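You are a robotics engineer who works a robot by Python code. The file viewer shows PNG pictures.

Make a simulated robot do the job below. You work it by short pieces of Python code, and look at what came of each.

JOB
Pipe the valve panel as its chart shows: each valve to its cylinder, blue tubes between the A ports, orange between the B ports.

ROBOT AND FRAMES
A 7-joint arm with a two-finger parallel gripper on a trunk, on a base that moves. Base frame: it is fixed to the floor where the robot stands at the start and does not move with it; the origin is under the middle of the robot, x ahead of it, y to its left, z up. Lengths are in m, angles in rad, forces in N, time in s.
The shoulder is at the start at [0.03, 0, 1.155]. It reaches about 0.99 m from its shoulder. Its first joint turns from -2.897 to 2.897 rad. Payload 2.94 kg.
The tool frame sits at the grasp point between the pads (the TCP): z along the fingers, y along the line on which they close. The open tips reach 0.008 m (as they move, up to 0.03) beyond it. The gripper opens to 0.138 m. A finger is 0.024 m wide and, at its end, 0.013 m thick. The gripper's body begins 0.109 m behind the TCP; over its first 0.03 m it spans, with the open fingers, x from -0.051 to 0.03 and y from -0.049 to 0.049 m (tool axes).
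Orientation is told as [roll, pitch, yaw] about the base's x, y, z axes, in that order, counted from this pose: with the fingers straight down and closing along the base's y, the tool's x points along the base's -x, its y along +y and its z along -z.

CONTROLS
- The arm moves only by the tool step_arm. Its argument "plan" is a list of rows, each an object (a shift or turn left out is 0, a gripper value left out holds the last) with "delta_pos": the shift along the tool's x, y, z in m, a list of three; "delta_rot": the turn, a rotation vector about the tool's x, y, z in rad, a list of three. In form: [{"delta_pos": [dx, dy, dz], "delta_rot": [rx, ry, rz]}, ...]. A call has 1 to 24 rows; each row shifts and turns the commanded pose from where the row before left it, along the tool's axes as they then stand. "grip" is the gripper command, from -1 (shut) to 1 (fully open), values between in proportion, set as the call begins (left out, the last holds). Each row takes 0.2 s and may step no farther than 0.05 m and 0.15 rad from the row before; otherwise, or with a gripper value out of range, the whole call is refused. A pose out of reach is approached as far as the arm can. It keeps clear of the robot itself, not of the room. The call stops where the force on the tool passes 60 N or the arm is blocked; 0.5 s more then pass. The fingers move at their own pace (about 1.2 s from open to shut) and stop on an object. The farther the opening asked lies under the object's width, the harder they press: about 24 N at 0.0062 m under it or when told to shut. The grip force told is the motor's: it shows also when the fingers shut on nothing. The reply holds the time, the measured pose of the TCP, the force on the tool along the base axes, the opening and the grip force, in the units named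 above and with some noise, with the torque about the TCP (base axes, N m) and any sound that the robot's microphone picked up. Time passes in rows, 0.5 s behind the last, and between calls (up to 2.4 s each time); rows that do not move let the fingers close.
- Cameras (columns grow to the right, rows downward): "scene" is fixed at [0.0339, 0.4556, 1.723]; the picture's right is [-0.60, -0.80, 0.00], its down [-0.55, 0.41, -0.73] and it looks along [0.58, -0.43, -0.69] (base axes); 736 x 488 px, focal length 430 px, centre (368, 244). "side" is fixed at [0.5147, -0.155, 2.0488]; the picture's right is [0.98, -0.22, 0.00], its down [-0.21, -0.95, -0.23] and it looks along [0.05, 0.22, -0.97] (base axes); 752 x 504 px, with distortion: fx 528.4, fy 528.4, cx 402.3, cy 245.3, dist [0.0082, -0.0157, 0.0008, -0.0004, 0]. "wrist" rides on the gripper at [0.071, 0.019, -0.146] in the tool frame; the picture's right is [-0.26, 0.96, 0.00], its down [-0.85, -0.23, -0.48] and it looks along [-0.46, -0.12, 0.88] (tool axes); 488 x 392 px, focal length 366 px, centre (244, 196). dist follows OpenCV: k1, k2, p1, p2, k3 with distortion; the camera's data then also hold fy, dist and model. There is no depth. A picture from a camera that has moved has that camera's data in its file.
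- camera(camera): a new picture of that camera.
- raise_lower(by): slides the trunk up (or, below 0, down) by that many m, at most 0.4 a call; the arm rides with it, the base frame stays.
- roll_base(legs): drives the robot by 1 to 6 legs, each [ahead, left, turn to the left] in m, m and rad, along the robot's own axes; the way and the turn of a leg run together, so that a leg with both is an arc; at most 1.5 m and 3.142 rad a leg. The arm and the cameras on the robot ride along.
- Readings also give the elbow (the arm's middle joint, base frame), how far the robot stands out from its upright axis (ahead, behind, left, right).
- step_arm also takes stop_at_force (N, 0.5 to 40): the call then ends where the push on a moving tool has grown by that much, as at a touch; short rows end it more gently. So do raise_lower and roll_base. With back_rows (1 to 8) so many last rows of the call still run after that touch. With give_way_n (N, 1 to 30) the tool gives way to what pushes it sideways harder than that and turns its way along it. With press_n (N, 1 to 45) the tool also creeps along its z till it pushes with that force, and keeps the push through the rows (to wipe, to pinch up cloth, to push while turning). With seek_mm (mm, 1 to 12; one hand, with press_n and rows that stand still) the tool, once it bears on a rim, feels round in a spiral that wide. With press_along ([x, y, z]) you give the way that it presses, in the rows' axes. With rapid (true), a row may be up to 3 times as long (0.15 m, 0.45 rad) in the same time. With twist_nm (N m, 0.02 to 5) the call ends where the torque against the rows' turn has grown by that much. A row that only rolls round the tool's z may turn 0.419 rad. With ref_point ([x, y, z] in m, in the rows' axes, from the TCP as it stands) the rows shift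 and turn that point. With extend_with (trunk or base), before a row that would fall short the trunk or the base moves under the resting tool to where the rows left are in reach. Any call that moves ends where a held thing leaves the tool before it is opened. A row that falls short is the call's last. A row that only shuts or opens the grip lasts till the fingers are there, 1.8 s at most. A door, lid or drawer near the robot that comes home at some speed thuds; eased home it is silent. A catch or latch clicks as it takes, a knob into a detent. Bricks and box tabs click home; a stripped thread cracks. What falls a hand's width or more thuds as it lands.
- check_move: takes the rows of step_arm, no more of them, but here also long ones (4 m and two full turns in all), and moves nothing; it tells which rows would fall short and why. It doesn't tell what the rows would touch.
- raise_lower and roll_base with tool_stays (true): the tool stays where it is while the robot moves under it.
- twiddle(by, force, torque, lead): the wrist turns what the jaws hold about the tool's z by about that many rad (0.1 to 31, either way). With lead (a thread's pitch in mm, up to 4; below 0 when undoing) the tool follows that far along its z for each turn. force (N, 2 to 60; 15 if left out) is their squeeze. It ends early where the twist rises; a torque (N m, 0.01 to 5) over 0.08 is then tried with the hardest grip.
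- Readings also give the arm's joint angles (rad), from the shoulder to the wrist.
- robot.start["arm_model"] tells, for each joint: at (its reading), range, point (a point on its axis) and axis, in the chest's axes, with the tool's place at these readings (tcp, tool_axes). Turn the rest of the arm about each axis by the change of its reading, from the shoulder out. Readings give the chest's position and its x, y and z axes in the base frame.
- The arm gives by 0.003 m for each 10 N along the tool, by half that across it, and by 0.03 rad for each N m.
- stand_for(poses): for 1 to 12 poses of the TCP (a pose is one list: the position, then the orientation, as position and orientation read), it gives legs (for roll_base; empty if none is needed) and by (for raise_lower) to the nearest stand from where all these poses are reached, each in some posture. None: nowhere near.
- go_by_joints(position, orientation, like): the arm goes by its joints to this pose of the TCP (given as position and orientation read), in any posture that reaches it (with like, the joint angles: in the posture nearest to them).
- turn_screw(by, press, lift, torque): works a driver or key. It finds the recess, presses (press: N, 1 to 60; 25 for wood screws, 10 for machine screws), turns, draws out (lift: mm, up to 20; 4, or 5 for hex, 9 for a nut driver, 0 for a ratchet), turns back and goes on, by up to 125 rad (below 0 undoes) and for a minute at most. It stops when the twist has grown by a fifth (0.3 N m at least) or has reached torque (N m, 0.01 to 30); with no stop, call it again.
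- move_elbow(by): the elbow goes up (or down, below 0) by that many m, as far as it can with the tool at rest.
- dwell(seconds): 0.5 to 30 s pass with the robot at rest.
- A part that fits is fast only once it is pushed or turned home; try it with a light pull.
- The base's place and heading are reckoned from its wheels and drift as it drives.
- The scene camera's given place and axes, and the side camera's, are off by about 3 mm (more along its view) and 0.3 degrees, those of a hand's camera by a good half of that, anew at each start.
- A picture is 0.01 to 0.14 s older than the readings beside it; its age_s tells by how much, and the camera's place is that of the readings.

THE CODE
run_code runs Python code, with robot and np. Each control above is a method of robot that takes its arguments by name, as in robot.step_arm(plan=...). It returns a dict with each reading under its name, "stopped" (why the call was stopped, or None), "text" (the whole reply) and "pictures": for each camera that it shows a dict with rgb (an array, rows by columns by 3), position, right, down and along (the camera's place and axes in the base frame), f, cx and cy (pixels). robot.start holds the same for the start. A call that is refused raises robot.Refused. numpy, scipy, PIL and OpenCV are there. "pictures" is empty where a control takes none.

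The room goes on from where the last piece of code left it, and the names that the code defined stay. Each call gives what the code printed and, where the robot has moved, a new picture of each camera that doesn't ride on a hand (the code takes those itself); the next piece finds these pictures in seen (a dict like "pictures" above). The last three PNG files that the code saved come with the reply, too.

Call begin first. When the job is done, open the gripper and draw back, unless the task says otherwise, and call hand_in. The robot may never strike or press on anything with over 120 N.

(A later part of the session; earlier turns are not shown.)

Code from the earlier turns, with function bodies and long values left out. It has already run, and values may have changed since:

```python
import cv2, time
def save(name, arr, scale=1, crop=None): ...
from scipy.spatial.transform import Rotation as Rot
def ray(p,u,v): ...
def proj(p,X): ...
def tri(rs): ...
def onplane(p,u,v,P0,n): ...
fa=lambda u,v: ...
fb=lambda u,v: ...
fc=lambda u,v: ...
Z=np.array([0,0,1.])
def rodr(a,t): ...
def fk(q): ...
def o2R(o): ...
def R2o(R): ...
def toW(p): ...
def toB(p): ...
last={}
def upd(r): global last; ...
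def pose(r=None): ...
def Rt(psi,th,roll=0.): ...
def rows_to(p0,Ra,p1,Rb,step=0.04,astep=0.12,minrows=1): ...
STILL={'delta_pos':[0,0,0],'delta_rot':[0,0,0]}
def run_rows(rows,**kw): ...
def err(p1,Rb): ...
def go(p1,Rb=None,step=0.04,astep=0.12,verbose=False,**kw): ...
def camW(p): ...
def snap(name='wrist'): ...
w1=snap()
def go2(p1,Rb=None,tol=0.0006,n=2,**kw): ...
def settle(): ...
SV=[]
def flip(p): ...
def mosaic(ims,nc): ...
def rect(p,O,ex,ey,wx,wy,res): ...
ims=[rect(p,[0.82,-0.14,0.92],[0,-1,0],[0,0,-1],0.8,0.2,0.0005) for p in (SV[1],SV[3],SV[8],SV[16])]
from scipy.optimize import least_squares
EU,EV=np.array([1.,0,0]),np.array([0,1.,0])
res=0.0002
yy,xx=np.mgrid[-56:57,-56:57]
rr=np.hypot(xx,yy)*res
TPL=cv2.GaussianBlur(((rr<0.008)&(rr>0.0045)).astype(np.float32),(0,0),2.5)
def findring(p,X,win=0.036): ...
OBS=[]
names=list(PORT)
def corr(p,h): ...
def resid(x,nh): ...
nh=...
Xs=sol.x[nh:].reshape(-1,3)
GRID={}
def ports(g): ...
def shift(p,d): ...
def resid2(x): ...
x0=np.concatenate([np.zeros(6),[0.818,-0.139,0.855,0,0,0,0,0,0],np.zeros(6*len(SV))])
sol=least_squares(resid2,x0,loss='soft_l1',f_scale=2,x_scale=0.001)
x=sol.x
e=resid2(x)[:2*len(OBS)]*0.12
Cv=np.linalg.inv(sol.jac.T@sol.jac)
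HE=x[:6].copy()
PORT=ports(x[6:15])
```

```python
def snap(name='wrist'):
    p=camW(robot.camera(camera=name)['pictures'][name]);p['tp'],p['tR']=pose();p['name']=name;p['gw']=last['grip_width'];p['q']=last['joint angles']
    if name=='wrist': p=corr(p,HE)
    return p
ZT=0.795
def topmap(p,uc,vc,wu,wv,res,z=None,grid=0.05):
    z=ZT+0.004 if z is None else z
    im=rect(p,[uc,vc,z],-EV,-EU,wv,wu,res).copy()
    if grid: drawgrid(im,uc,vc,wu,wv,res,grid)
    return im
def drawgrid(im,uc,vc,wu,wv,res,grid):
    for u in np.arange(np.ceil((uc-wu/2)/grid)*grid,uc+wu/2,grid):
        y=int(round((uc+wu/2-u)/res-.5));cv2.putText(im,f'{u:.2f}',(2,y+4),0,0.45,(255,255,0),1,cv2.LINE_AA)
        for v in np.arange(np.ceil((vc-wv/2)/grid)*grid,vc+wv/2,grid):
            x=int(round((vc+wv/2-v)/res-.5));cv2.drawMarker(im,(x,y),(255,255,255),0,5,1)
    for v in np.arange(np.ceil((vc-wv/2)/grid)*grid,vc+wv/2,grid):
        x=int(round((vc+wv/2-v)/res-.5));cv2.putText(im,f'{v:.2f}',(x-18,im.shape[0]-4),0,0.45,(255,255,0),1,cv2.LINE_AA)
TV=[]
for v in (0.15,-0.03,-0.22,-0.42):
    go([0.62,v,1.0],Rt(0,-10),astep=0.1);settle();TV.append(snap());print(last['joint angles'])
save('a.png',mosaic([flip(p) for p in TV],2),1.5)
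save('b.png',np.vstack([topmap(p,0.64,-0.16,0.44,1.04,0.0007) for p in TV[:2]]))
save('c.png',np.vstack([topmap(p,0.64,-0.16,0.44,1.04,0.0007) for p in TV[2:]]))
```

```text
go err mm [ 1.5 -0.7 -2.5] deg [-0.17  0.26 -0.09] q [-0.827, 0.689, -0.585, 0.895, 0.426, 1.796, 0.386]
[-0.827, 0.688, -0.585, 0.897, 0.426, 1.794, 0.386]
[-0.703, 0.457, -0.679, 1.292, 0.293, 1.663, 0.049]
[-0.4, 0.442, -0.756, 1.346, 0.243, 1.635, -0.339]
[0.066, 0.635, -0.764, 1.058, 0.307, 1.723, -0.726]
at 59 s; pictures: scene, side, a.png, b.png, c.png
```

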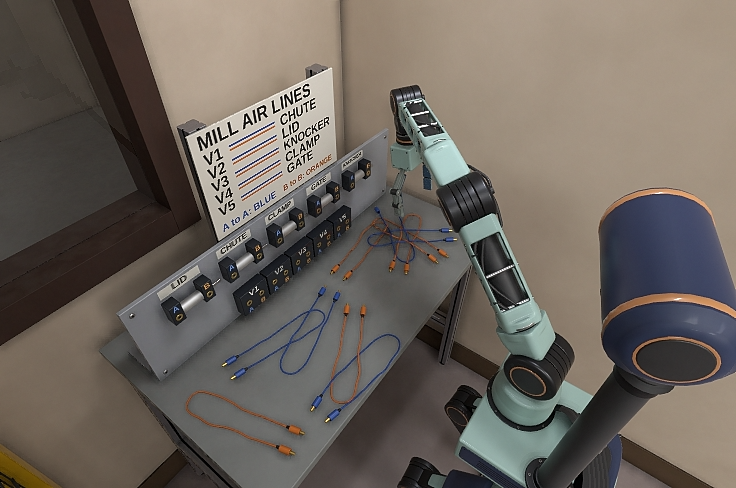

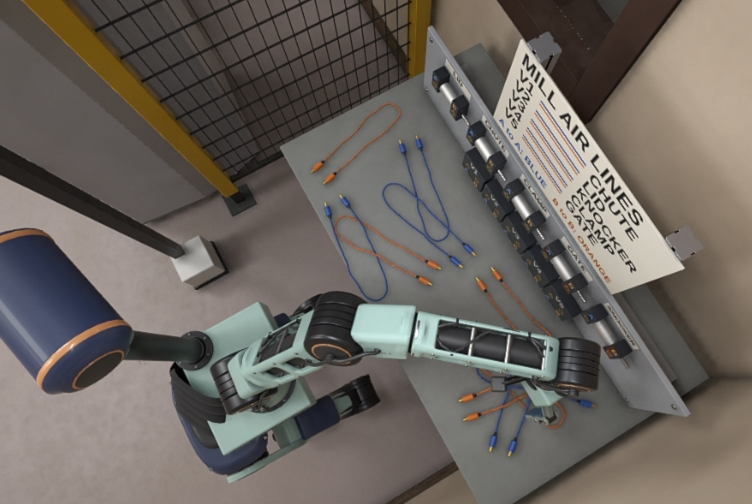

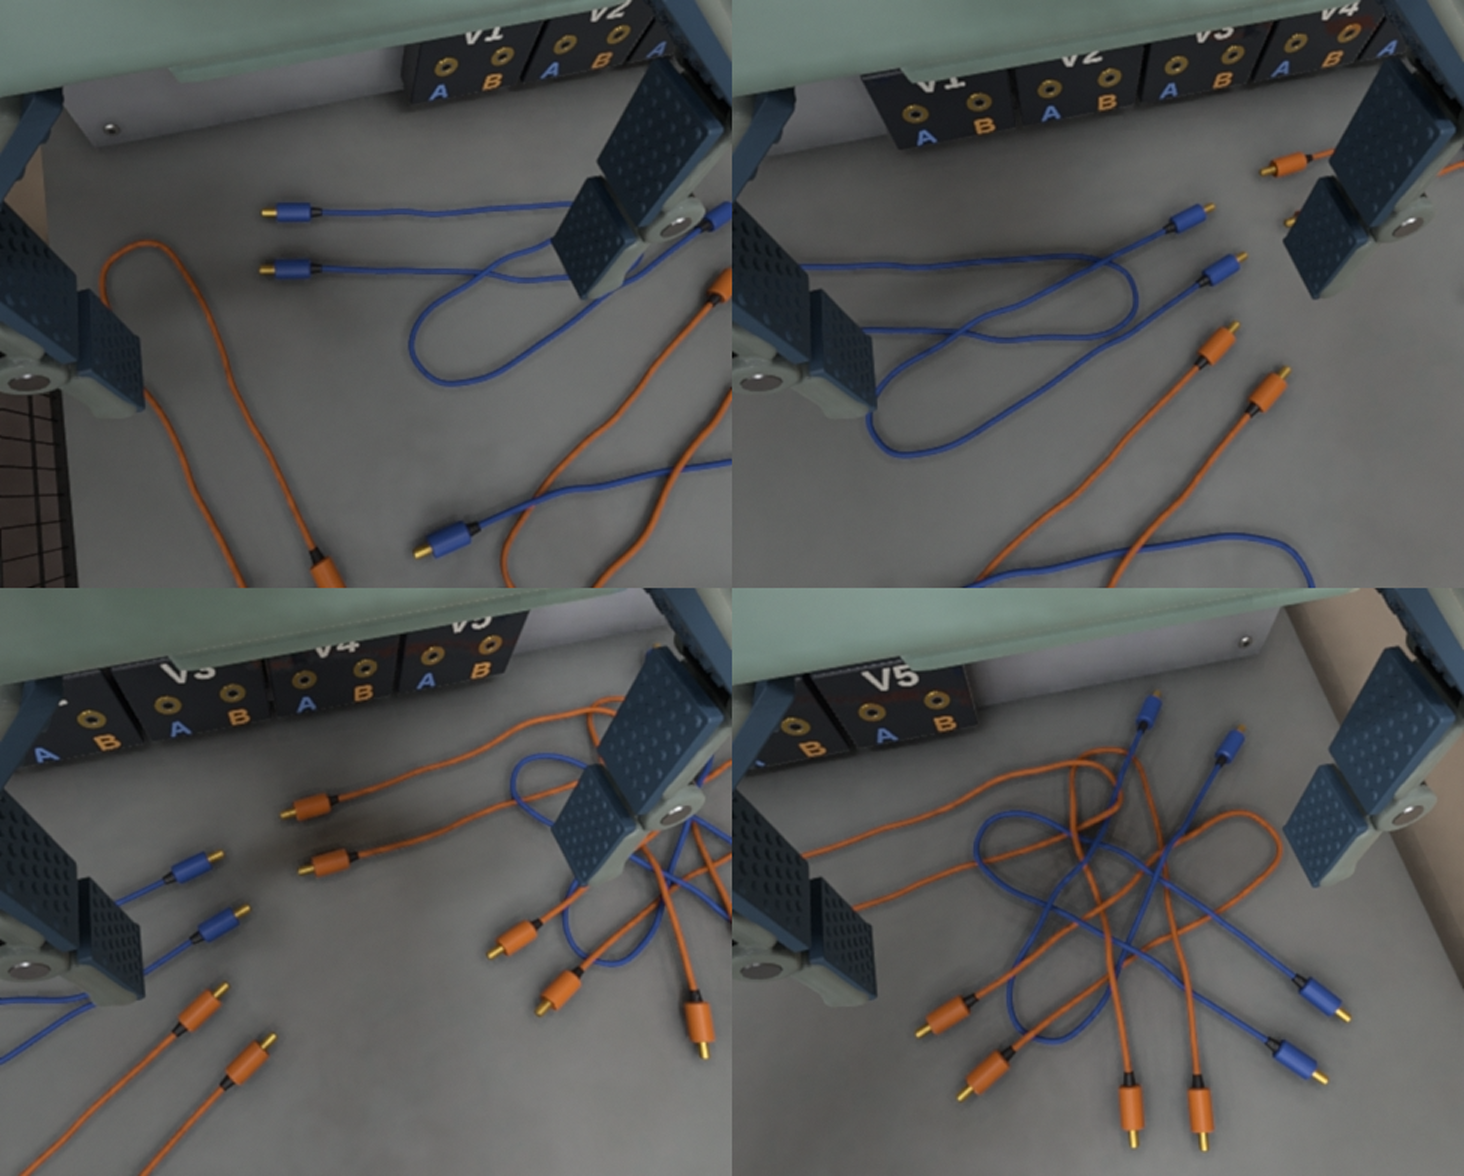

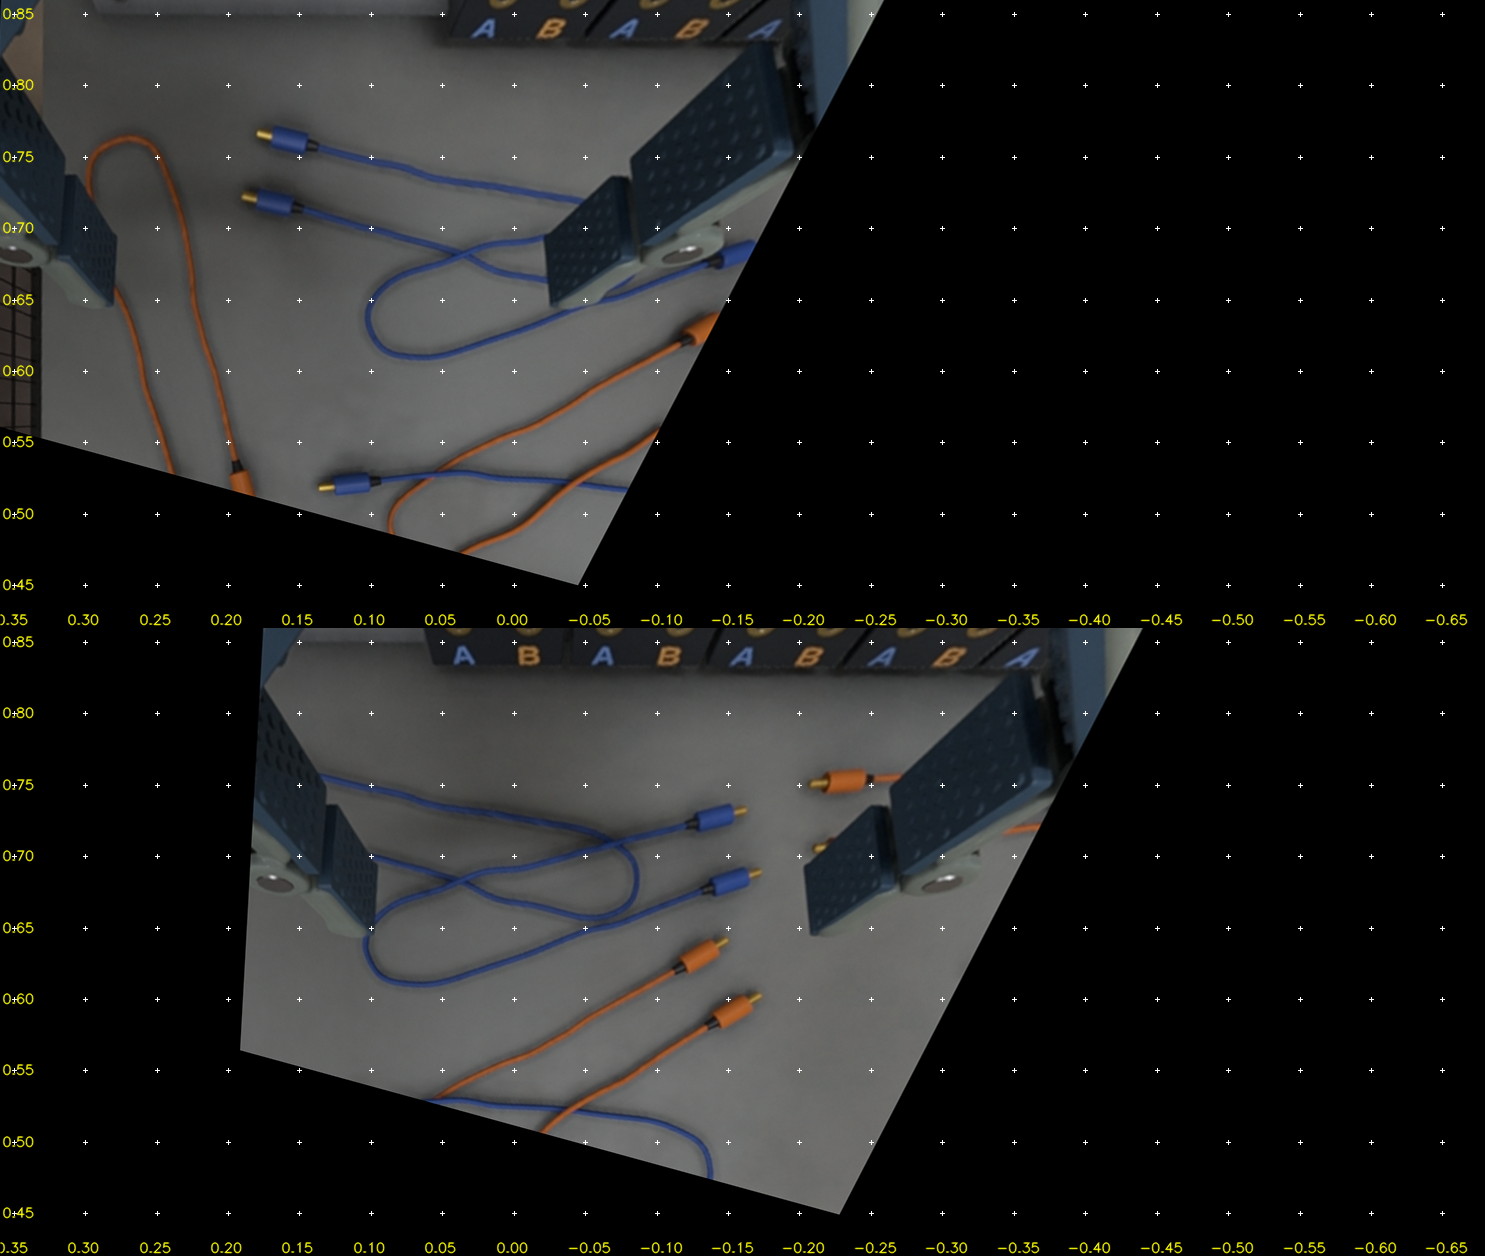

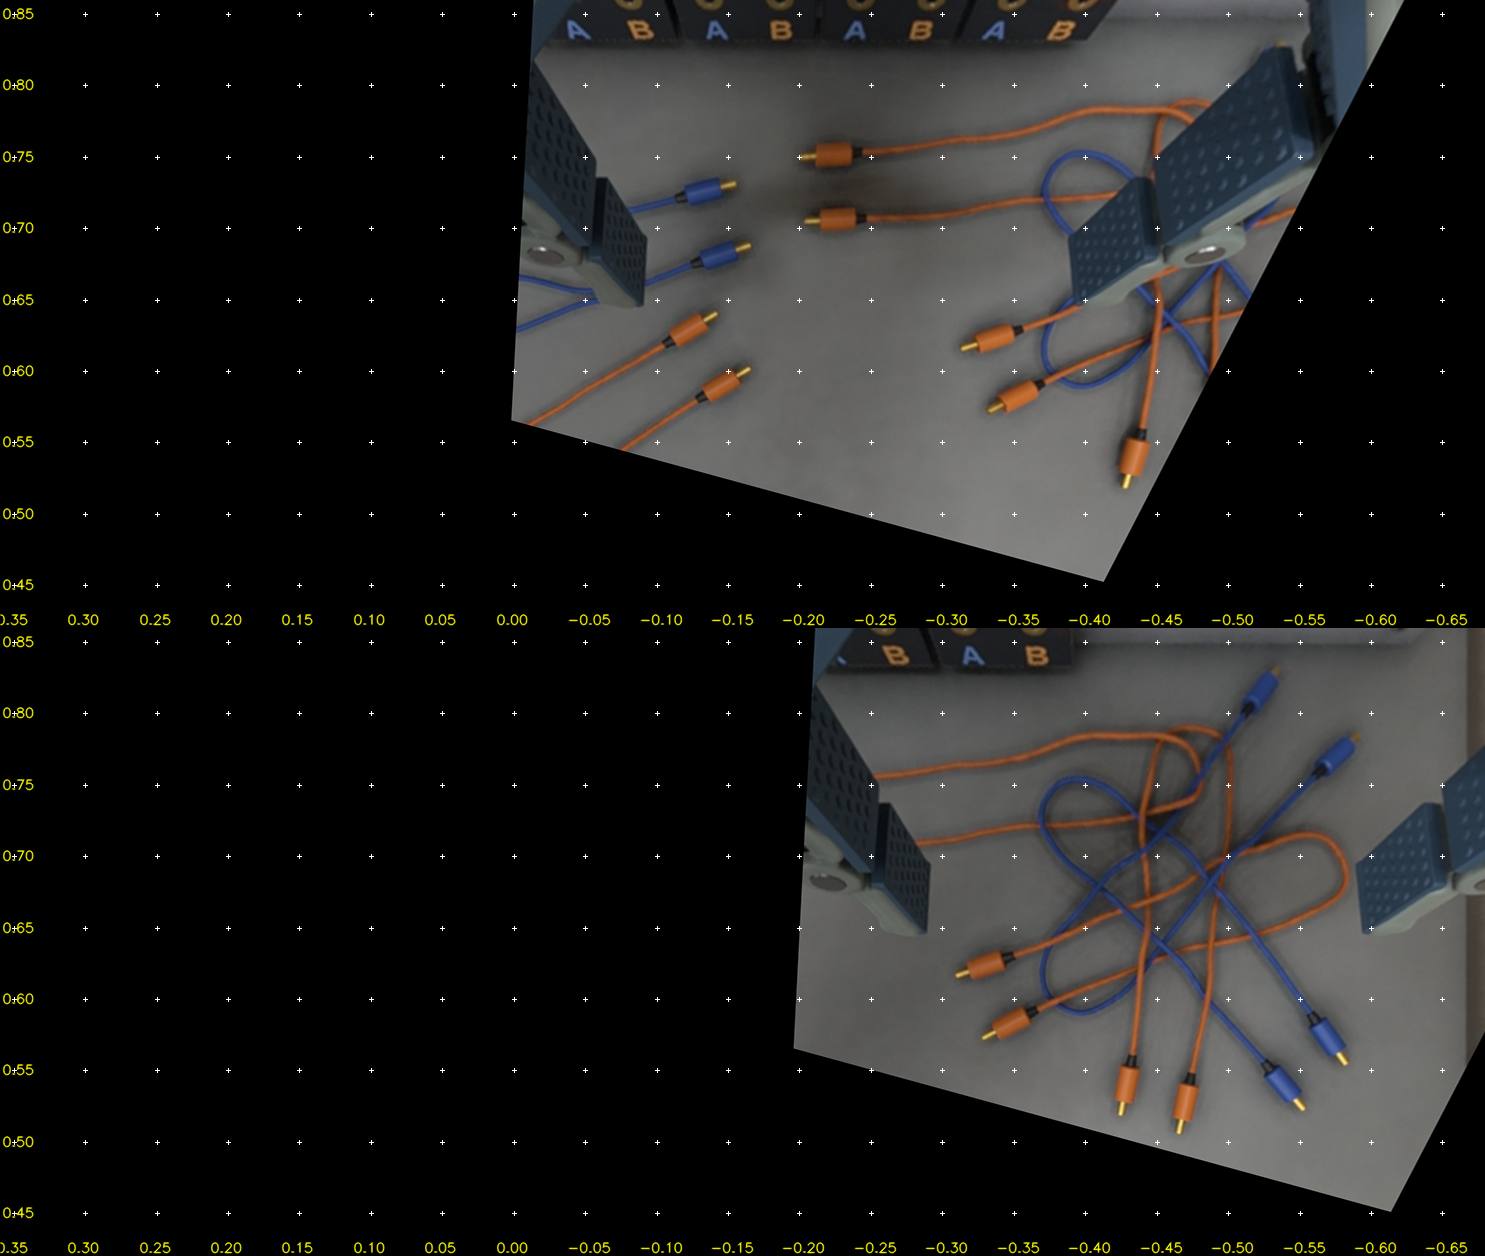

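```python
def grip(wd,n=1):
    g=float(np.clip(wd/0.069-1,-1,1))
    return upd(robot.step_arm(plan=[STILL]*n,grip=g))
go([0.57,-0.24,0.95],Rt(0,0));
G=[]
for wd in (0.04,0.028,0.014,0.0):
    r=grip(wd);settle();print(wd,last['grip_width'],last['grasp_force'],last['time']);G.append(snap())
def toolcam(p):
    q=dict(p);R=p['tR'];q['position']=(p['position']-p['tp'])@R
    for k in('right','down','along'):q[k]=p[k]@R
    return q
def overlay(p,pts,scale=4,crop=None,col=(255,0,0)):
    pass
ims=[]
for p in G:
    q=toolcam(p)
    im=rect(q,[0,-p['gw']/2,0],[1,0,0],[0,0,1],0.06,0.1,0.00015).copy()
    for zz in np.arange(-0.04,0.041,0.01):
        for xx_ in (-0.012,0,0.012):
            cv2.drawMarker(im,(int((xx_+0.03)/0.00015),int((zz+0.05)/0.00015)),(255,255,0) if abs(zz)>1e-6 else (255,0,0),0,7,1)
    ims.append(im)
save('a.png',np.hstack(ims))
save('b.png',mosaic([flip(p) for p in G],2),1.5)
print(toolcam(G[0])['position'])
```

```text
0.04 0.0405 0.1 62.2
0.028 0.0285 0.0 63.3
0.014 0.0146 0.0 64.4
0.0 0.0 17.7 65.5
[ 0.0749  0.0178 -0.1499]
at 66 s; pictures: scene, side, a.png, b.png
```

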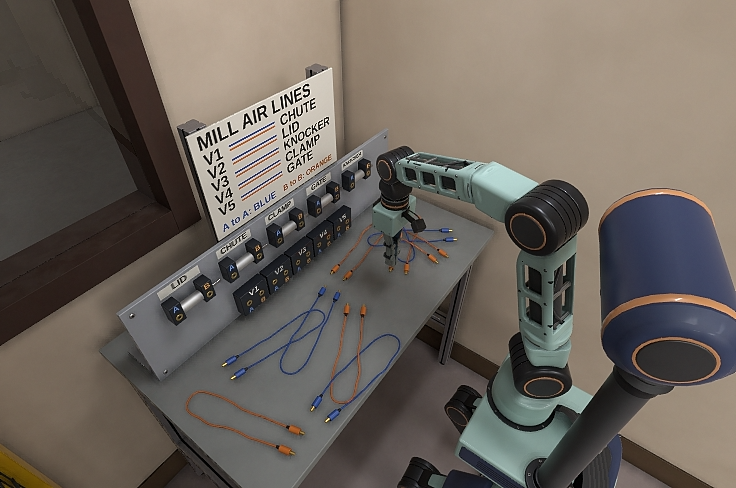

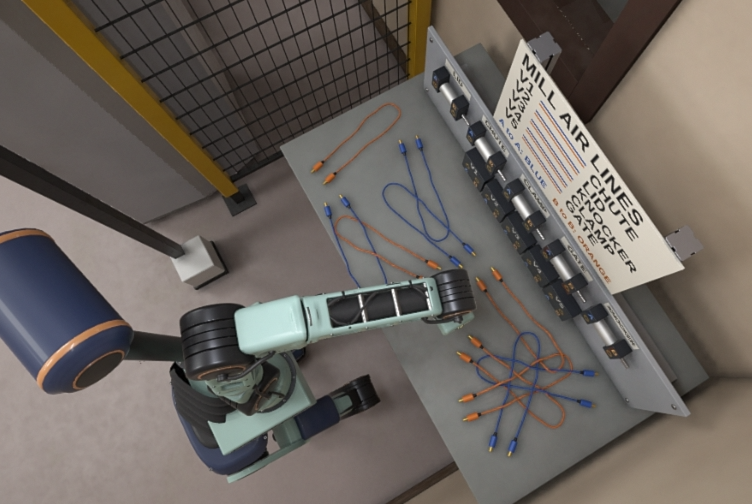

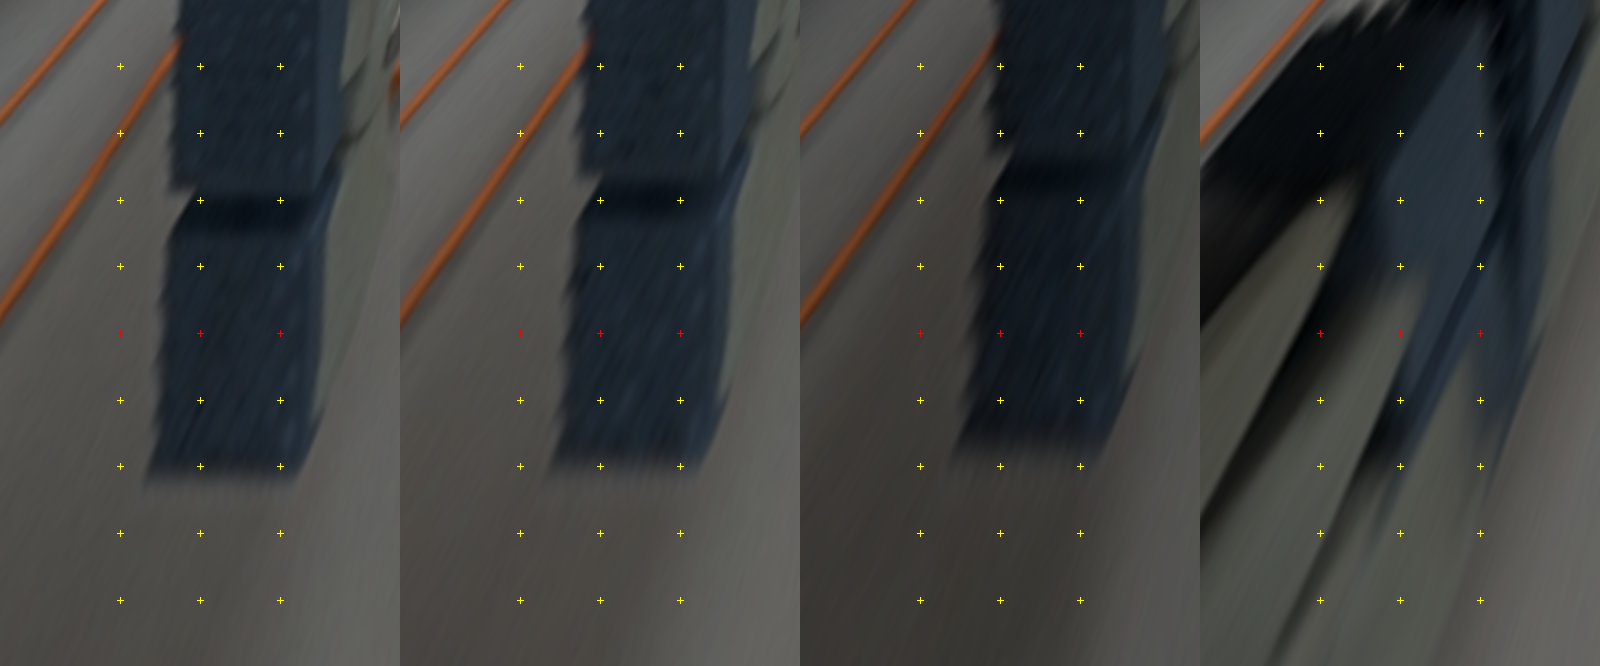

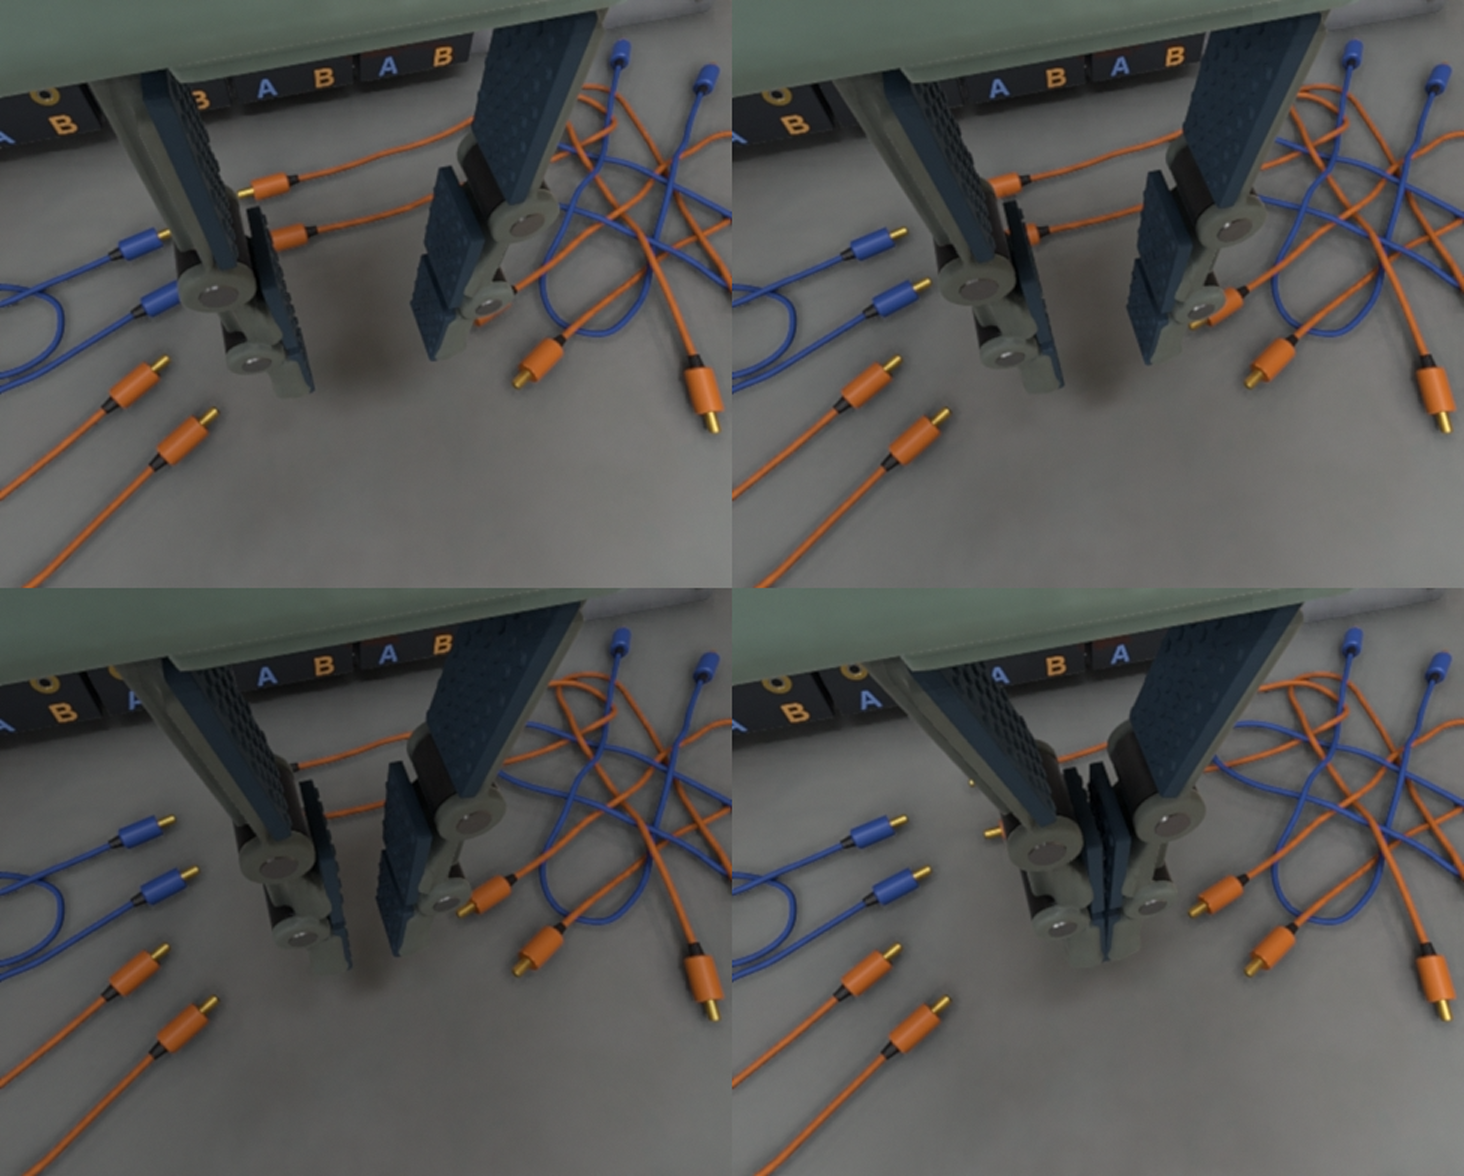

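```python
def F(r=None):
    r=r or last
    return toW(r.get('mean force',r['ft_force']))
def lin(dp,step=0.002,**kw):
    p,R=pose();dp=np.array(dp,float)
    n=int(np.ceil(np.linalg.norm(dp)/step-1e-9))
    rows=[{'delta_pos':[float(x) for x in R.T@dp/n]}]*n
    return upd(robot.step_arm(plan=rows,**kw))
def touch(R,uv,z0,dz=0.024):
    go2([uv[0],uv[1],z0],R)
    r=lin([0,0,-dz],0.001,stop_at_force=2.5)
    settle();z=pose()[0][2];f=F()
    print('touch',r['stopped'],pose()[0],f,last['grip_width'],last['ft_torque'])
    go([uv[0],uv[1],z0+0.01],R)
    return z,f
grip(0.014)
touch(Rt(0,0),(0.57,-0.24),0.85)
grip(0.030)
touch(Rt(0,0),(0.57,-0.24),0.85)
go([0.6,-0.24,0.87],Rt(0,25),astep=0.06)
print(last['joint angles'])
touch(Rt(0,25),(0.60,-0.24),0.85)
grip(0.014)
touch(Rt(0,25),(0.60,-0.24),0.85)
```

```text
touch stopped in row 24: the force on the tool changed by as much as was asked; the commanded pose now lies on the row's line, as far along as the tool got [ 0.5726 -0.2417  0.8285] [ 0.1149 -0.2032  0.25  ] 0.014 [0.01, 0.01, -0.02]
touch stopped in row 21: the force on the tool changed by as much as was asked; the commanded pose now lies on the row's line, as far along as the tool got [ 0.5707 -0.2395  0.8299] [-0.1103  0.2855  0.25  ] 0.0298 [0.0, -0.01, 0.0]
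[-0.49, 0.023, -0.733, 2.244, 0.257, 0.464, -0.456]
touch stopped in row 21: the force on the tool changed by as much as was asked; the commanded pose now lies on the row's line, as far along as the tool got [ 0.6002 -0.2404  0.8317] [0.3014 0.2625 0.57  ] 0.0298 [0.03, 0.02, -0.04]
go err mm [-1.8 -1.7  1.9] deg [0.26 0.1  0.12] q [-0.485, 0.054, -0.731, 2.258, 0.314, 0.433, -0.497]
touch stopped in row 23: the force on the tool changed by as much as was asked; the commanded pose now lies on the row's line, as far along as the tool got [ 0.6006 -0.2401  0.8302] [ 0.134  -0.2091  0.71  ] 0.014 [-0.03, 0.0, -0.02]
at 100 s; pictures: scene, side
```

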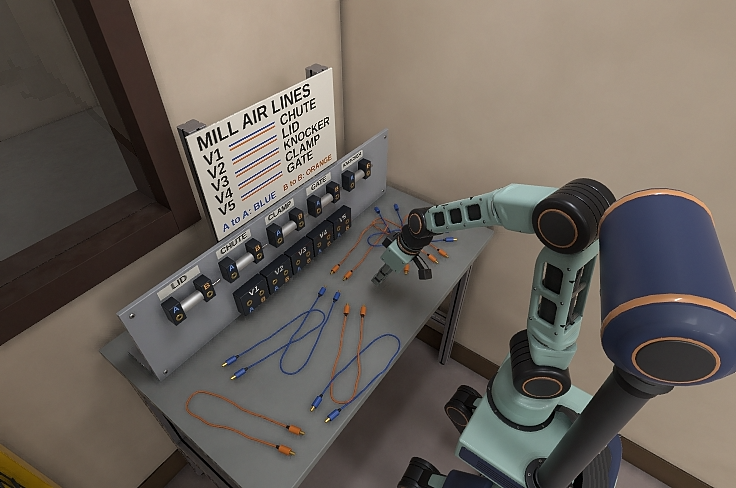

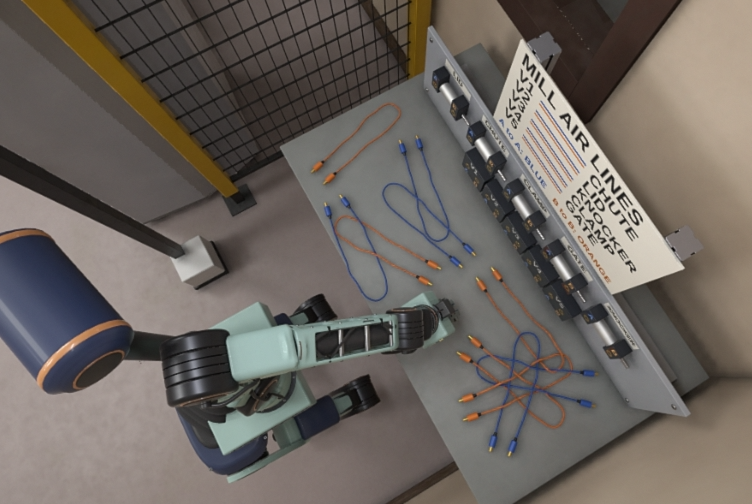

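```python
TH=25
def dvec(psi,pitch=0.):
    a,b=np.radians([psi,pitch]);return np.array([np.cos(a)*np.cos(b),np.sin(a)*np.cos(b),np.sin(b)])
grip(0.034)
go([0.66,-0.16,0.92],Rt(0,TH))
c=np.array([0.724,-0.145,0.812])
CV=[]
go(c+[-0.04,0,0.07],Rt(0,TH));settle();CV.append(snap())
go(c-dvec(-72)*0.025+[0,0,0.09],Rt(-72,TH),astep=0.1);settle();CV.append(snap())
go(c-dvec(-72)*0.025+[0,0,0.045],Rt(-72,TH));settle();CV.append(snap())
print(last['text'])
def cropat(p,X,h=45,s=6):
    u,v=proj(p,X);M=np.array([[s,0,s*(h-u)],[0,s,s*(h-v)]])
    return cv2.warpAffine(p['rgb'],M,(2*h*s,2*h*s),flags=cv2.INTER_CUBIC),M
save('a.png',np.hstack([cropat(p,c)[0][::-1,::-1] for p in CV]))
save('b.png',mosaic([flip(p) for p in CV],3))
```

```text
go err mm [-0.3 -1.2  3.2] deg [-0.1  -0.08 -0.22] q [-0.618, 0.103, -0.649, 2.014, 0.126, 0.613, -0.106]
time: 108.3
position: [0.7209, 0.0952, 0.8572]
orientation: [0.001, -0.438, -0.956]
ft_force: [0.2, 0.3, 0.5]
mean force: [-0.46, -0.2, 0.05]
ft_torque: [-0.01, -0.01, -0.01]
grip_width: 0.034
grasp_force: 0.1
joint angles: [-0.913, 0.766, -0.988, 1.527, 0.22, 1.038, 1.265]
elbow: [0.3223, 0.1328, 1.2019]
trunk travel left (down, up): [-0.175, 0.279]
robot x, y, heading: [0.1723, -0.1123, 0.301]
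stands out: [0.623, 0.283, 0.283, 0.283]
chest position: [0.1737, -0.1127, 0.9542]
chest axes: [[0.9559, 0.2938, 0.0], [-0.2938, 0.9559, 0.0], [0.0, 0.0, 1.0]]
at 108 s; pictures: scene, side, a.png, b.png
```

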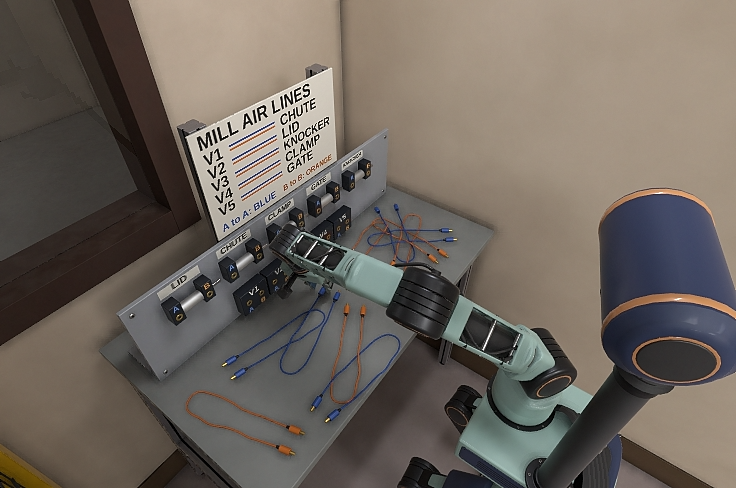

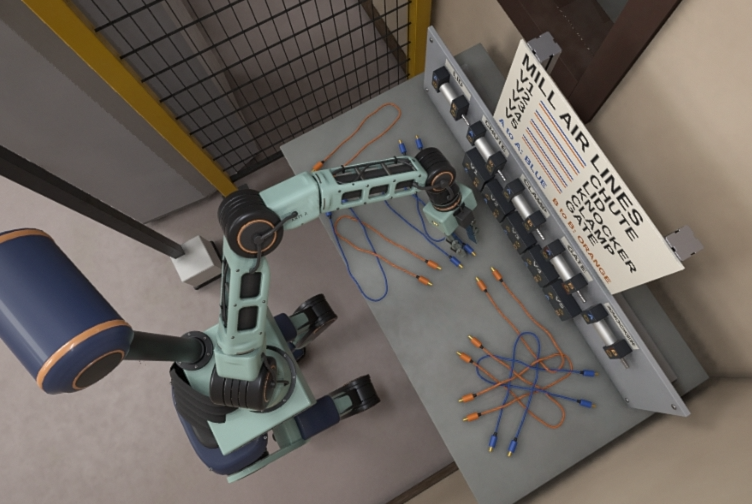

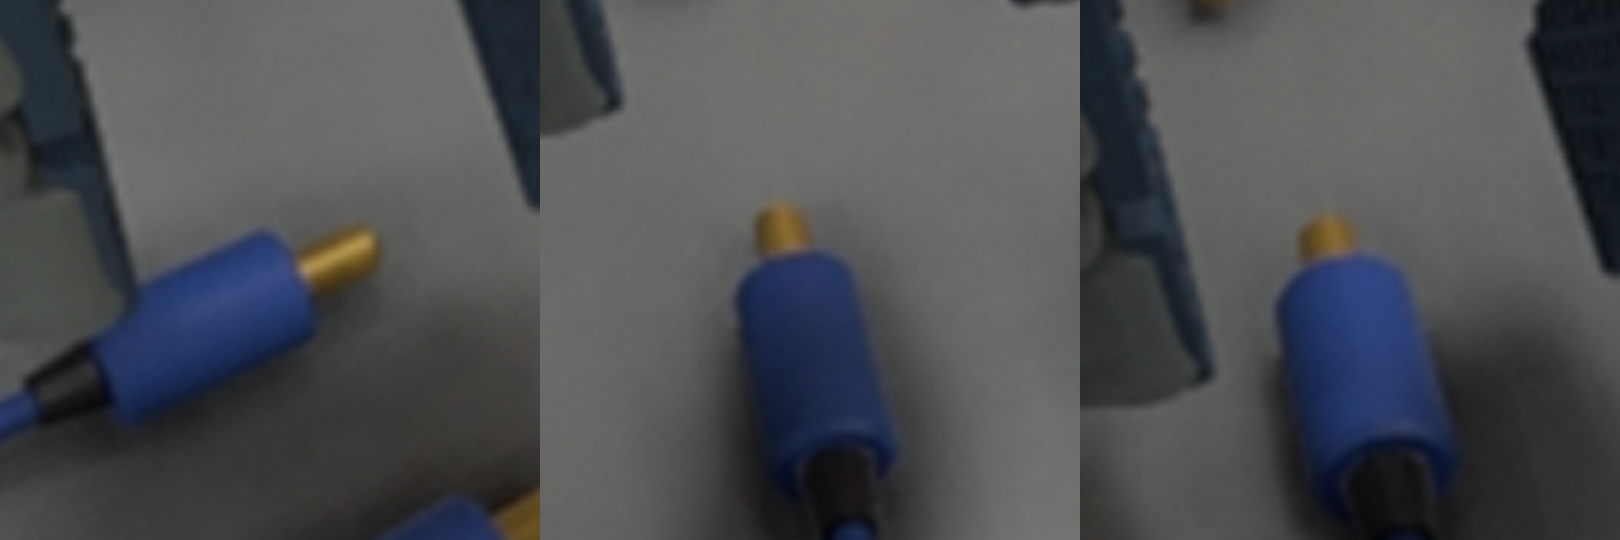

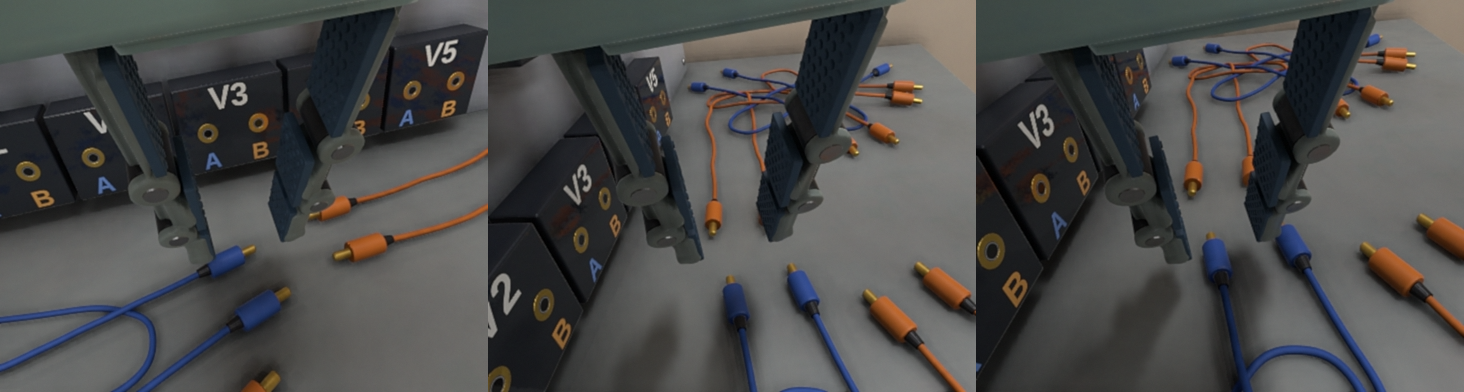

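```python
from scipy.spatial import ConvexHull
from scipy.special import expit
DIM=dict(rb=0.007,lb=0.024,rs=0.003,ls=0.012,rc0=0.0043,rc1=0.0028,lc=0.009)
ANG=np.linspace(0,2*np.pi,28,endpoint=False)
def parts(c,d,dm):
    a=np.cross(d,[0.1,0.2,1.] if abs(d[2])<.8 else [1.,0,0]);a/=np.linalg.norm(a);b=np.cross(d,a)
    ring=np.outer(np.cos(ANG),a)+np.outer(np.sin(ANG),b)
    C=lambda s,r:c+d*s+ring*r
    e=0.0007
    body=np.vstack([C(0,dm['rb']-e),C(-e,dm['rb']),C(-dm['lb']+e,dm['rb']),C(-dm['lb'],dm['rb']-e)])
    stem=np.vstack([C(0,dm['rs']),C(dm['ls']-0.0018,dm['rs']),C(dm['ls'],dm['rs']*0.55)])
    cone=np.vstack([C(-dm['lb'],dm['rc0']),C(-dm['lb']-dm['lc'],dm['rc1'])])
    return body,stem,cone
def soft(uv,px,s=0.45):
    eq=ConvexHull(uv).equations
    return expit(-(px@eq[:,:2].T+eq[:,2]).max(1)/s)
def feats(rgb,col):
    a=rgb.astype(np.float32);R,G_,B=a[...,0],a[...,1],a[...,2];n=a.max(-1)+25
    if col=='b': fb_=np.clip(((B-G_)/n-0.17)/0.14,0,1)*np.clip((B-G_-12)/12,0,1)
    else: fb_=np.clip((((R-G_)-0.45*(G_-B))/n-0.06)/0.17,0,1)
    fs=np.clip((((G_-B)-0.62*np.clip(R-G_,0,None))/n-0.07)/0.14,0,1)
    return fb_,fs
def render(p,c,d,dm,px,s=0.45):
    b,st,co=[soft(proj(p,x),px,s) for x in parts(c,d,dm)]
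    if (c-p['position'])@d>0: # from behind
        st=st*(1-b);b=b*(1-co)
    else: b=b*(1-st)
    return b,st
def roi(p,c,d,m):
    b,st,co=parts(c,d,DIM);uv=proj(p,np.vstack([b,st]));eq=ConvexHull(uv).equations
    x0,y0=np.floor(uv.min(0)-m).astype(int);x1,y1=np.ceil(uv.max(0)+m).astype(int)
    H,W_=p['rgb'].shape[:2]
    yy,xx=np.mgrid[max(y0,0):min(y1,H),max(x0,0):min(x1,W_)]
    px=np.stack([xx.ravel(),yy.ravel()],1).astype(float)
    return px[(px@eq[:,:2].T+eq[:,2]).max(1)<m]
def fitplug(ps,col,c,psi,pitch=0.,zs=0.0005,ps_=1.,z0=None,dims=False,stages=((16,3.),(8,1.),(5,0.45)),prior=None):
    x=np.array(list(np.array(c)*1000)+[psi,pitch]+([DIM[k]*1000 for k in('rb','lb','rs','ls')] if dims else []),float)
    z0=ZP if z0 is None else z0
    Fs=[feats(p['rgb'],col) for p in ps]
    for m,s in stages:
        data=[]
        for p,(f1,f2) in zip(ps,Fs):
            px=roi(p,x[:3]/1000,dvec(x[3],x[4]),m);ii=px.astype(int)
            if s>0.5:f1=cv2.GaussianBlur(f1,(0,0),s*1.5);f2=cv2.GaussianBlur(f2,(0,0),s*1.5)
            data.append((p,px,f1[ii[:,1],ii[:,0]],f2[ii[:,1],ii[:,0]]))
        def rs(x):
            dm=dict(DIM)
            if dims: dm.update(zip(('rb','lb','rs','ls'),x[5:]/1000))
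            out=[]
            for p,px,f1,f2 in data:
                b,st=render(p,x[:3]/1000,dvec(x[3],x[4]),dm,px,s);out+=[b-f1,st-f2]
            pr=prior(x) if prior else [(x[2]/1000-z0)/zs*.5,(x[4]-pitch)/ps_*.5]
            return np.concatenate(out+[pr])
        sol=least_squares(rs,x,diff_step=None,x_scale=1,max_nfev=25,xtol=1e-5,ftol=1e-4,method='trf',jac=lambda x:np.stack([(rs(x+0.02*e)-rs(x-0.02*e))/0.04 for e in np.eye(len(x))],1))
        x=sol.x
    area=sum(f1.sum()+f2.sum() for _,_,f1,f2 in data)
    return x[:3]/1000,x[3],x[4],2*sol.cost/max(area,1),x[5:]
def showfit(p,c,d,h=45,s=5,extra=()):
    im,M=cropat(p,c-d*0.004,h,s);im=np.clip(im*1.3,0,255).astype(np.uint8)
    for x_ in parts(c,d,DIM):
        uv=proj(p,x_);uv=uv[ConvexHull(uv).vertices]@M[:,:2].T+M[:,2]
        cv2.polylines(im,[np.round(uv*16).astype(np.int32)],True,(0,255,0),1,cv2.LINE_AA,4)
    for X in extra:
        uv=proj(p,X)@M[:,:2].T+M[:,2]
        cv2.polylines(im,[np.round(uv*16).astype(np.int32)],True,(255,0,255),1,cv2.LINE_AA,4)
    return im[::-1,::-1].copy()
ZP=0.812
t=time.time()
c,psi,pit,cost,dm=fitplug(CV+[TV[1],TV[2]],'b',[0.727,-0.146,0.812],-75,zs=0.01,ps_=10,dims=True)
print(c,psi,pit,cost,dm,time.time()-t)
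DIM.update(zip(('rb','lb','rs','ls'),dm/1000))
ims=[showfit(p,c,dvec(psi,pit)) for p in CV]
c2,psi2,pit2,cost,dm=fitplug(CV+[TV[1],TV[2]],'b',[0.685,-0.157,0.812],-72,zs=0.01,ps_=10,dims=True)
print(c2,psi2,pit2,cost,dm)
ims+=[showfit(p,c2,dvec(psi2,pit2)) for p in CV]
c3,psi3,pit3,cost,dm=fitplug(CV[1:]+[TV[1],TV[2]],'o',[0.634,-0.135,0.812],-58,zs=0.01,ps_=10,dims=True)
print(c3,psi3,pit3,cost,dm)
ims+=[showfit(p,c3,dvec(psi3,pit3)) for p in CV[1:]+[TV[1]]]
save('a.png',mosaic(ims,3))
```

```text
[ 0.726  -0.1471  0.8068] -74.64082304521753 0.30900225006116866 0.07284694318134312 [ 6.323  24.289   2.3785 10.6268] 3.3859801292419434
[ 0.6831 -0.1574  0.8068] -71.35166603731474 0.2658994545176709 0.08921830663715319 [ 6.4881 24.3178  2.3275 10.7355]
[ 0.6345 -0.135   0.8065] -58.05963047633843 0.9345921901512074 0.05005778919251718 [ 7.1884 24.5978  2.7202 10.6889]
at 108 s; pictures: a.png
```

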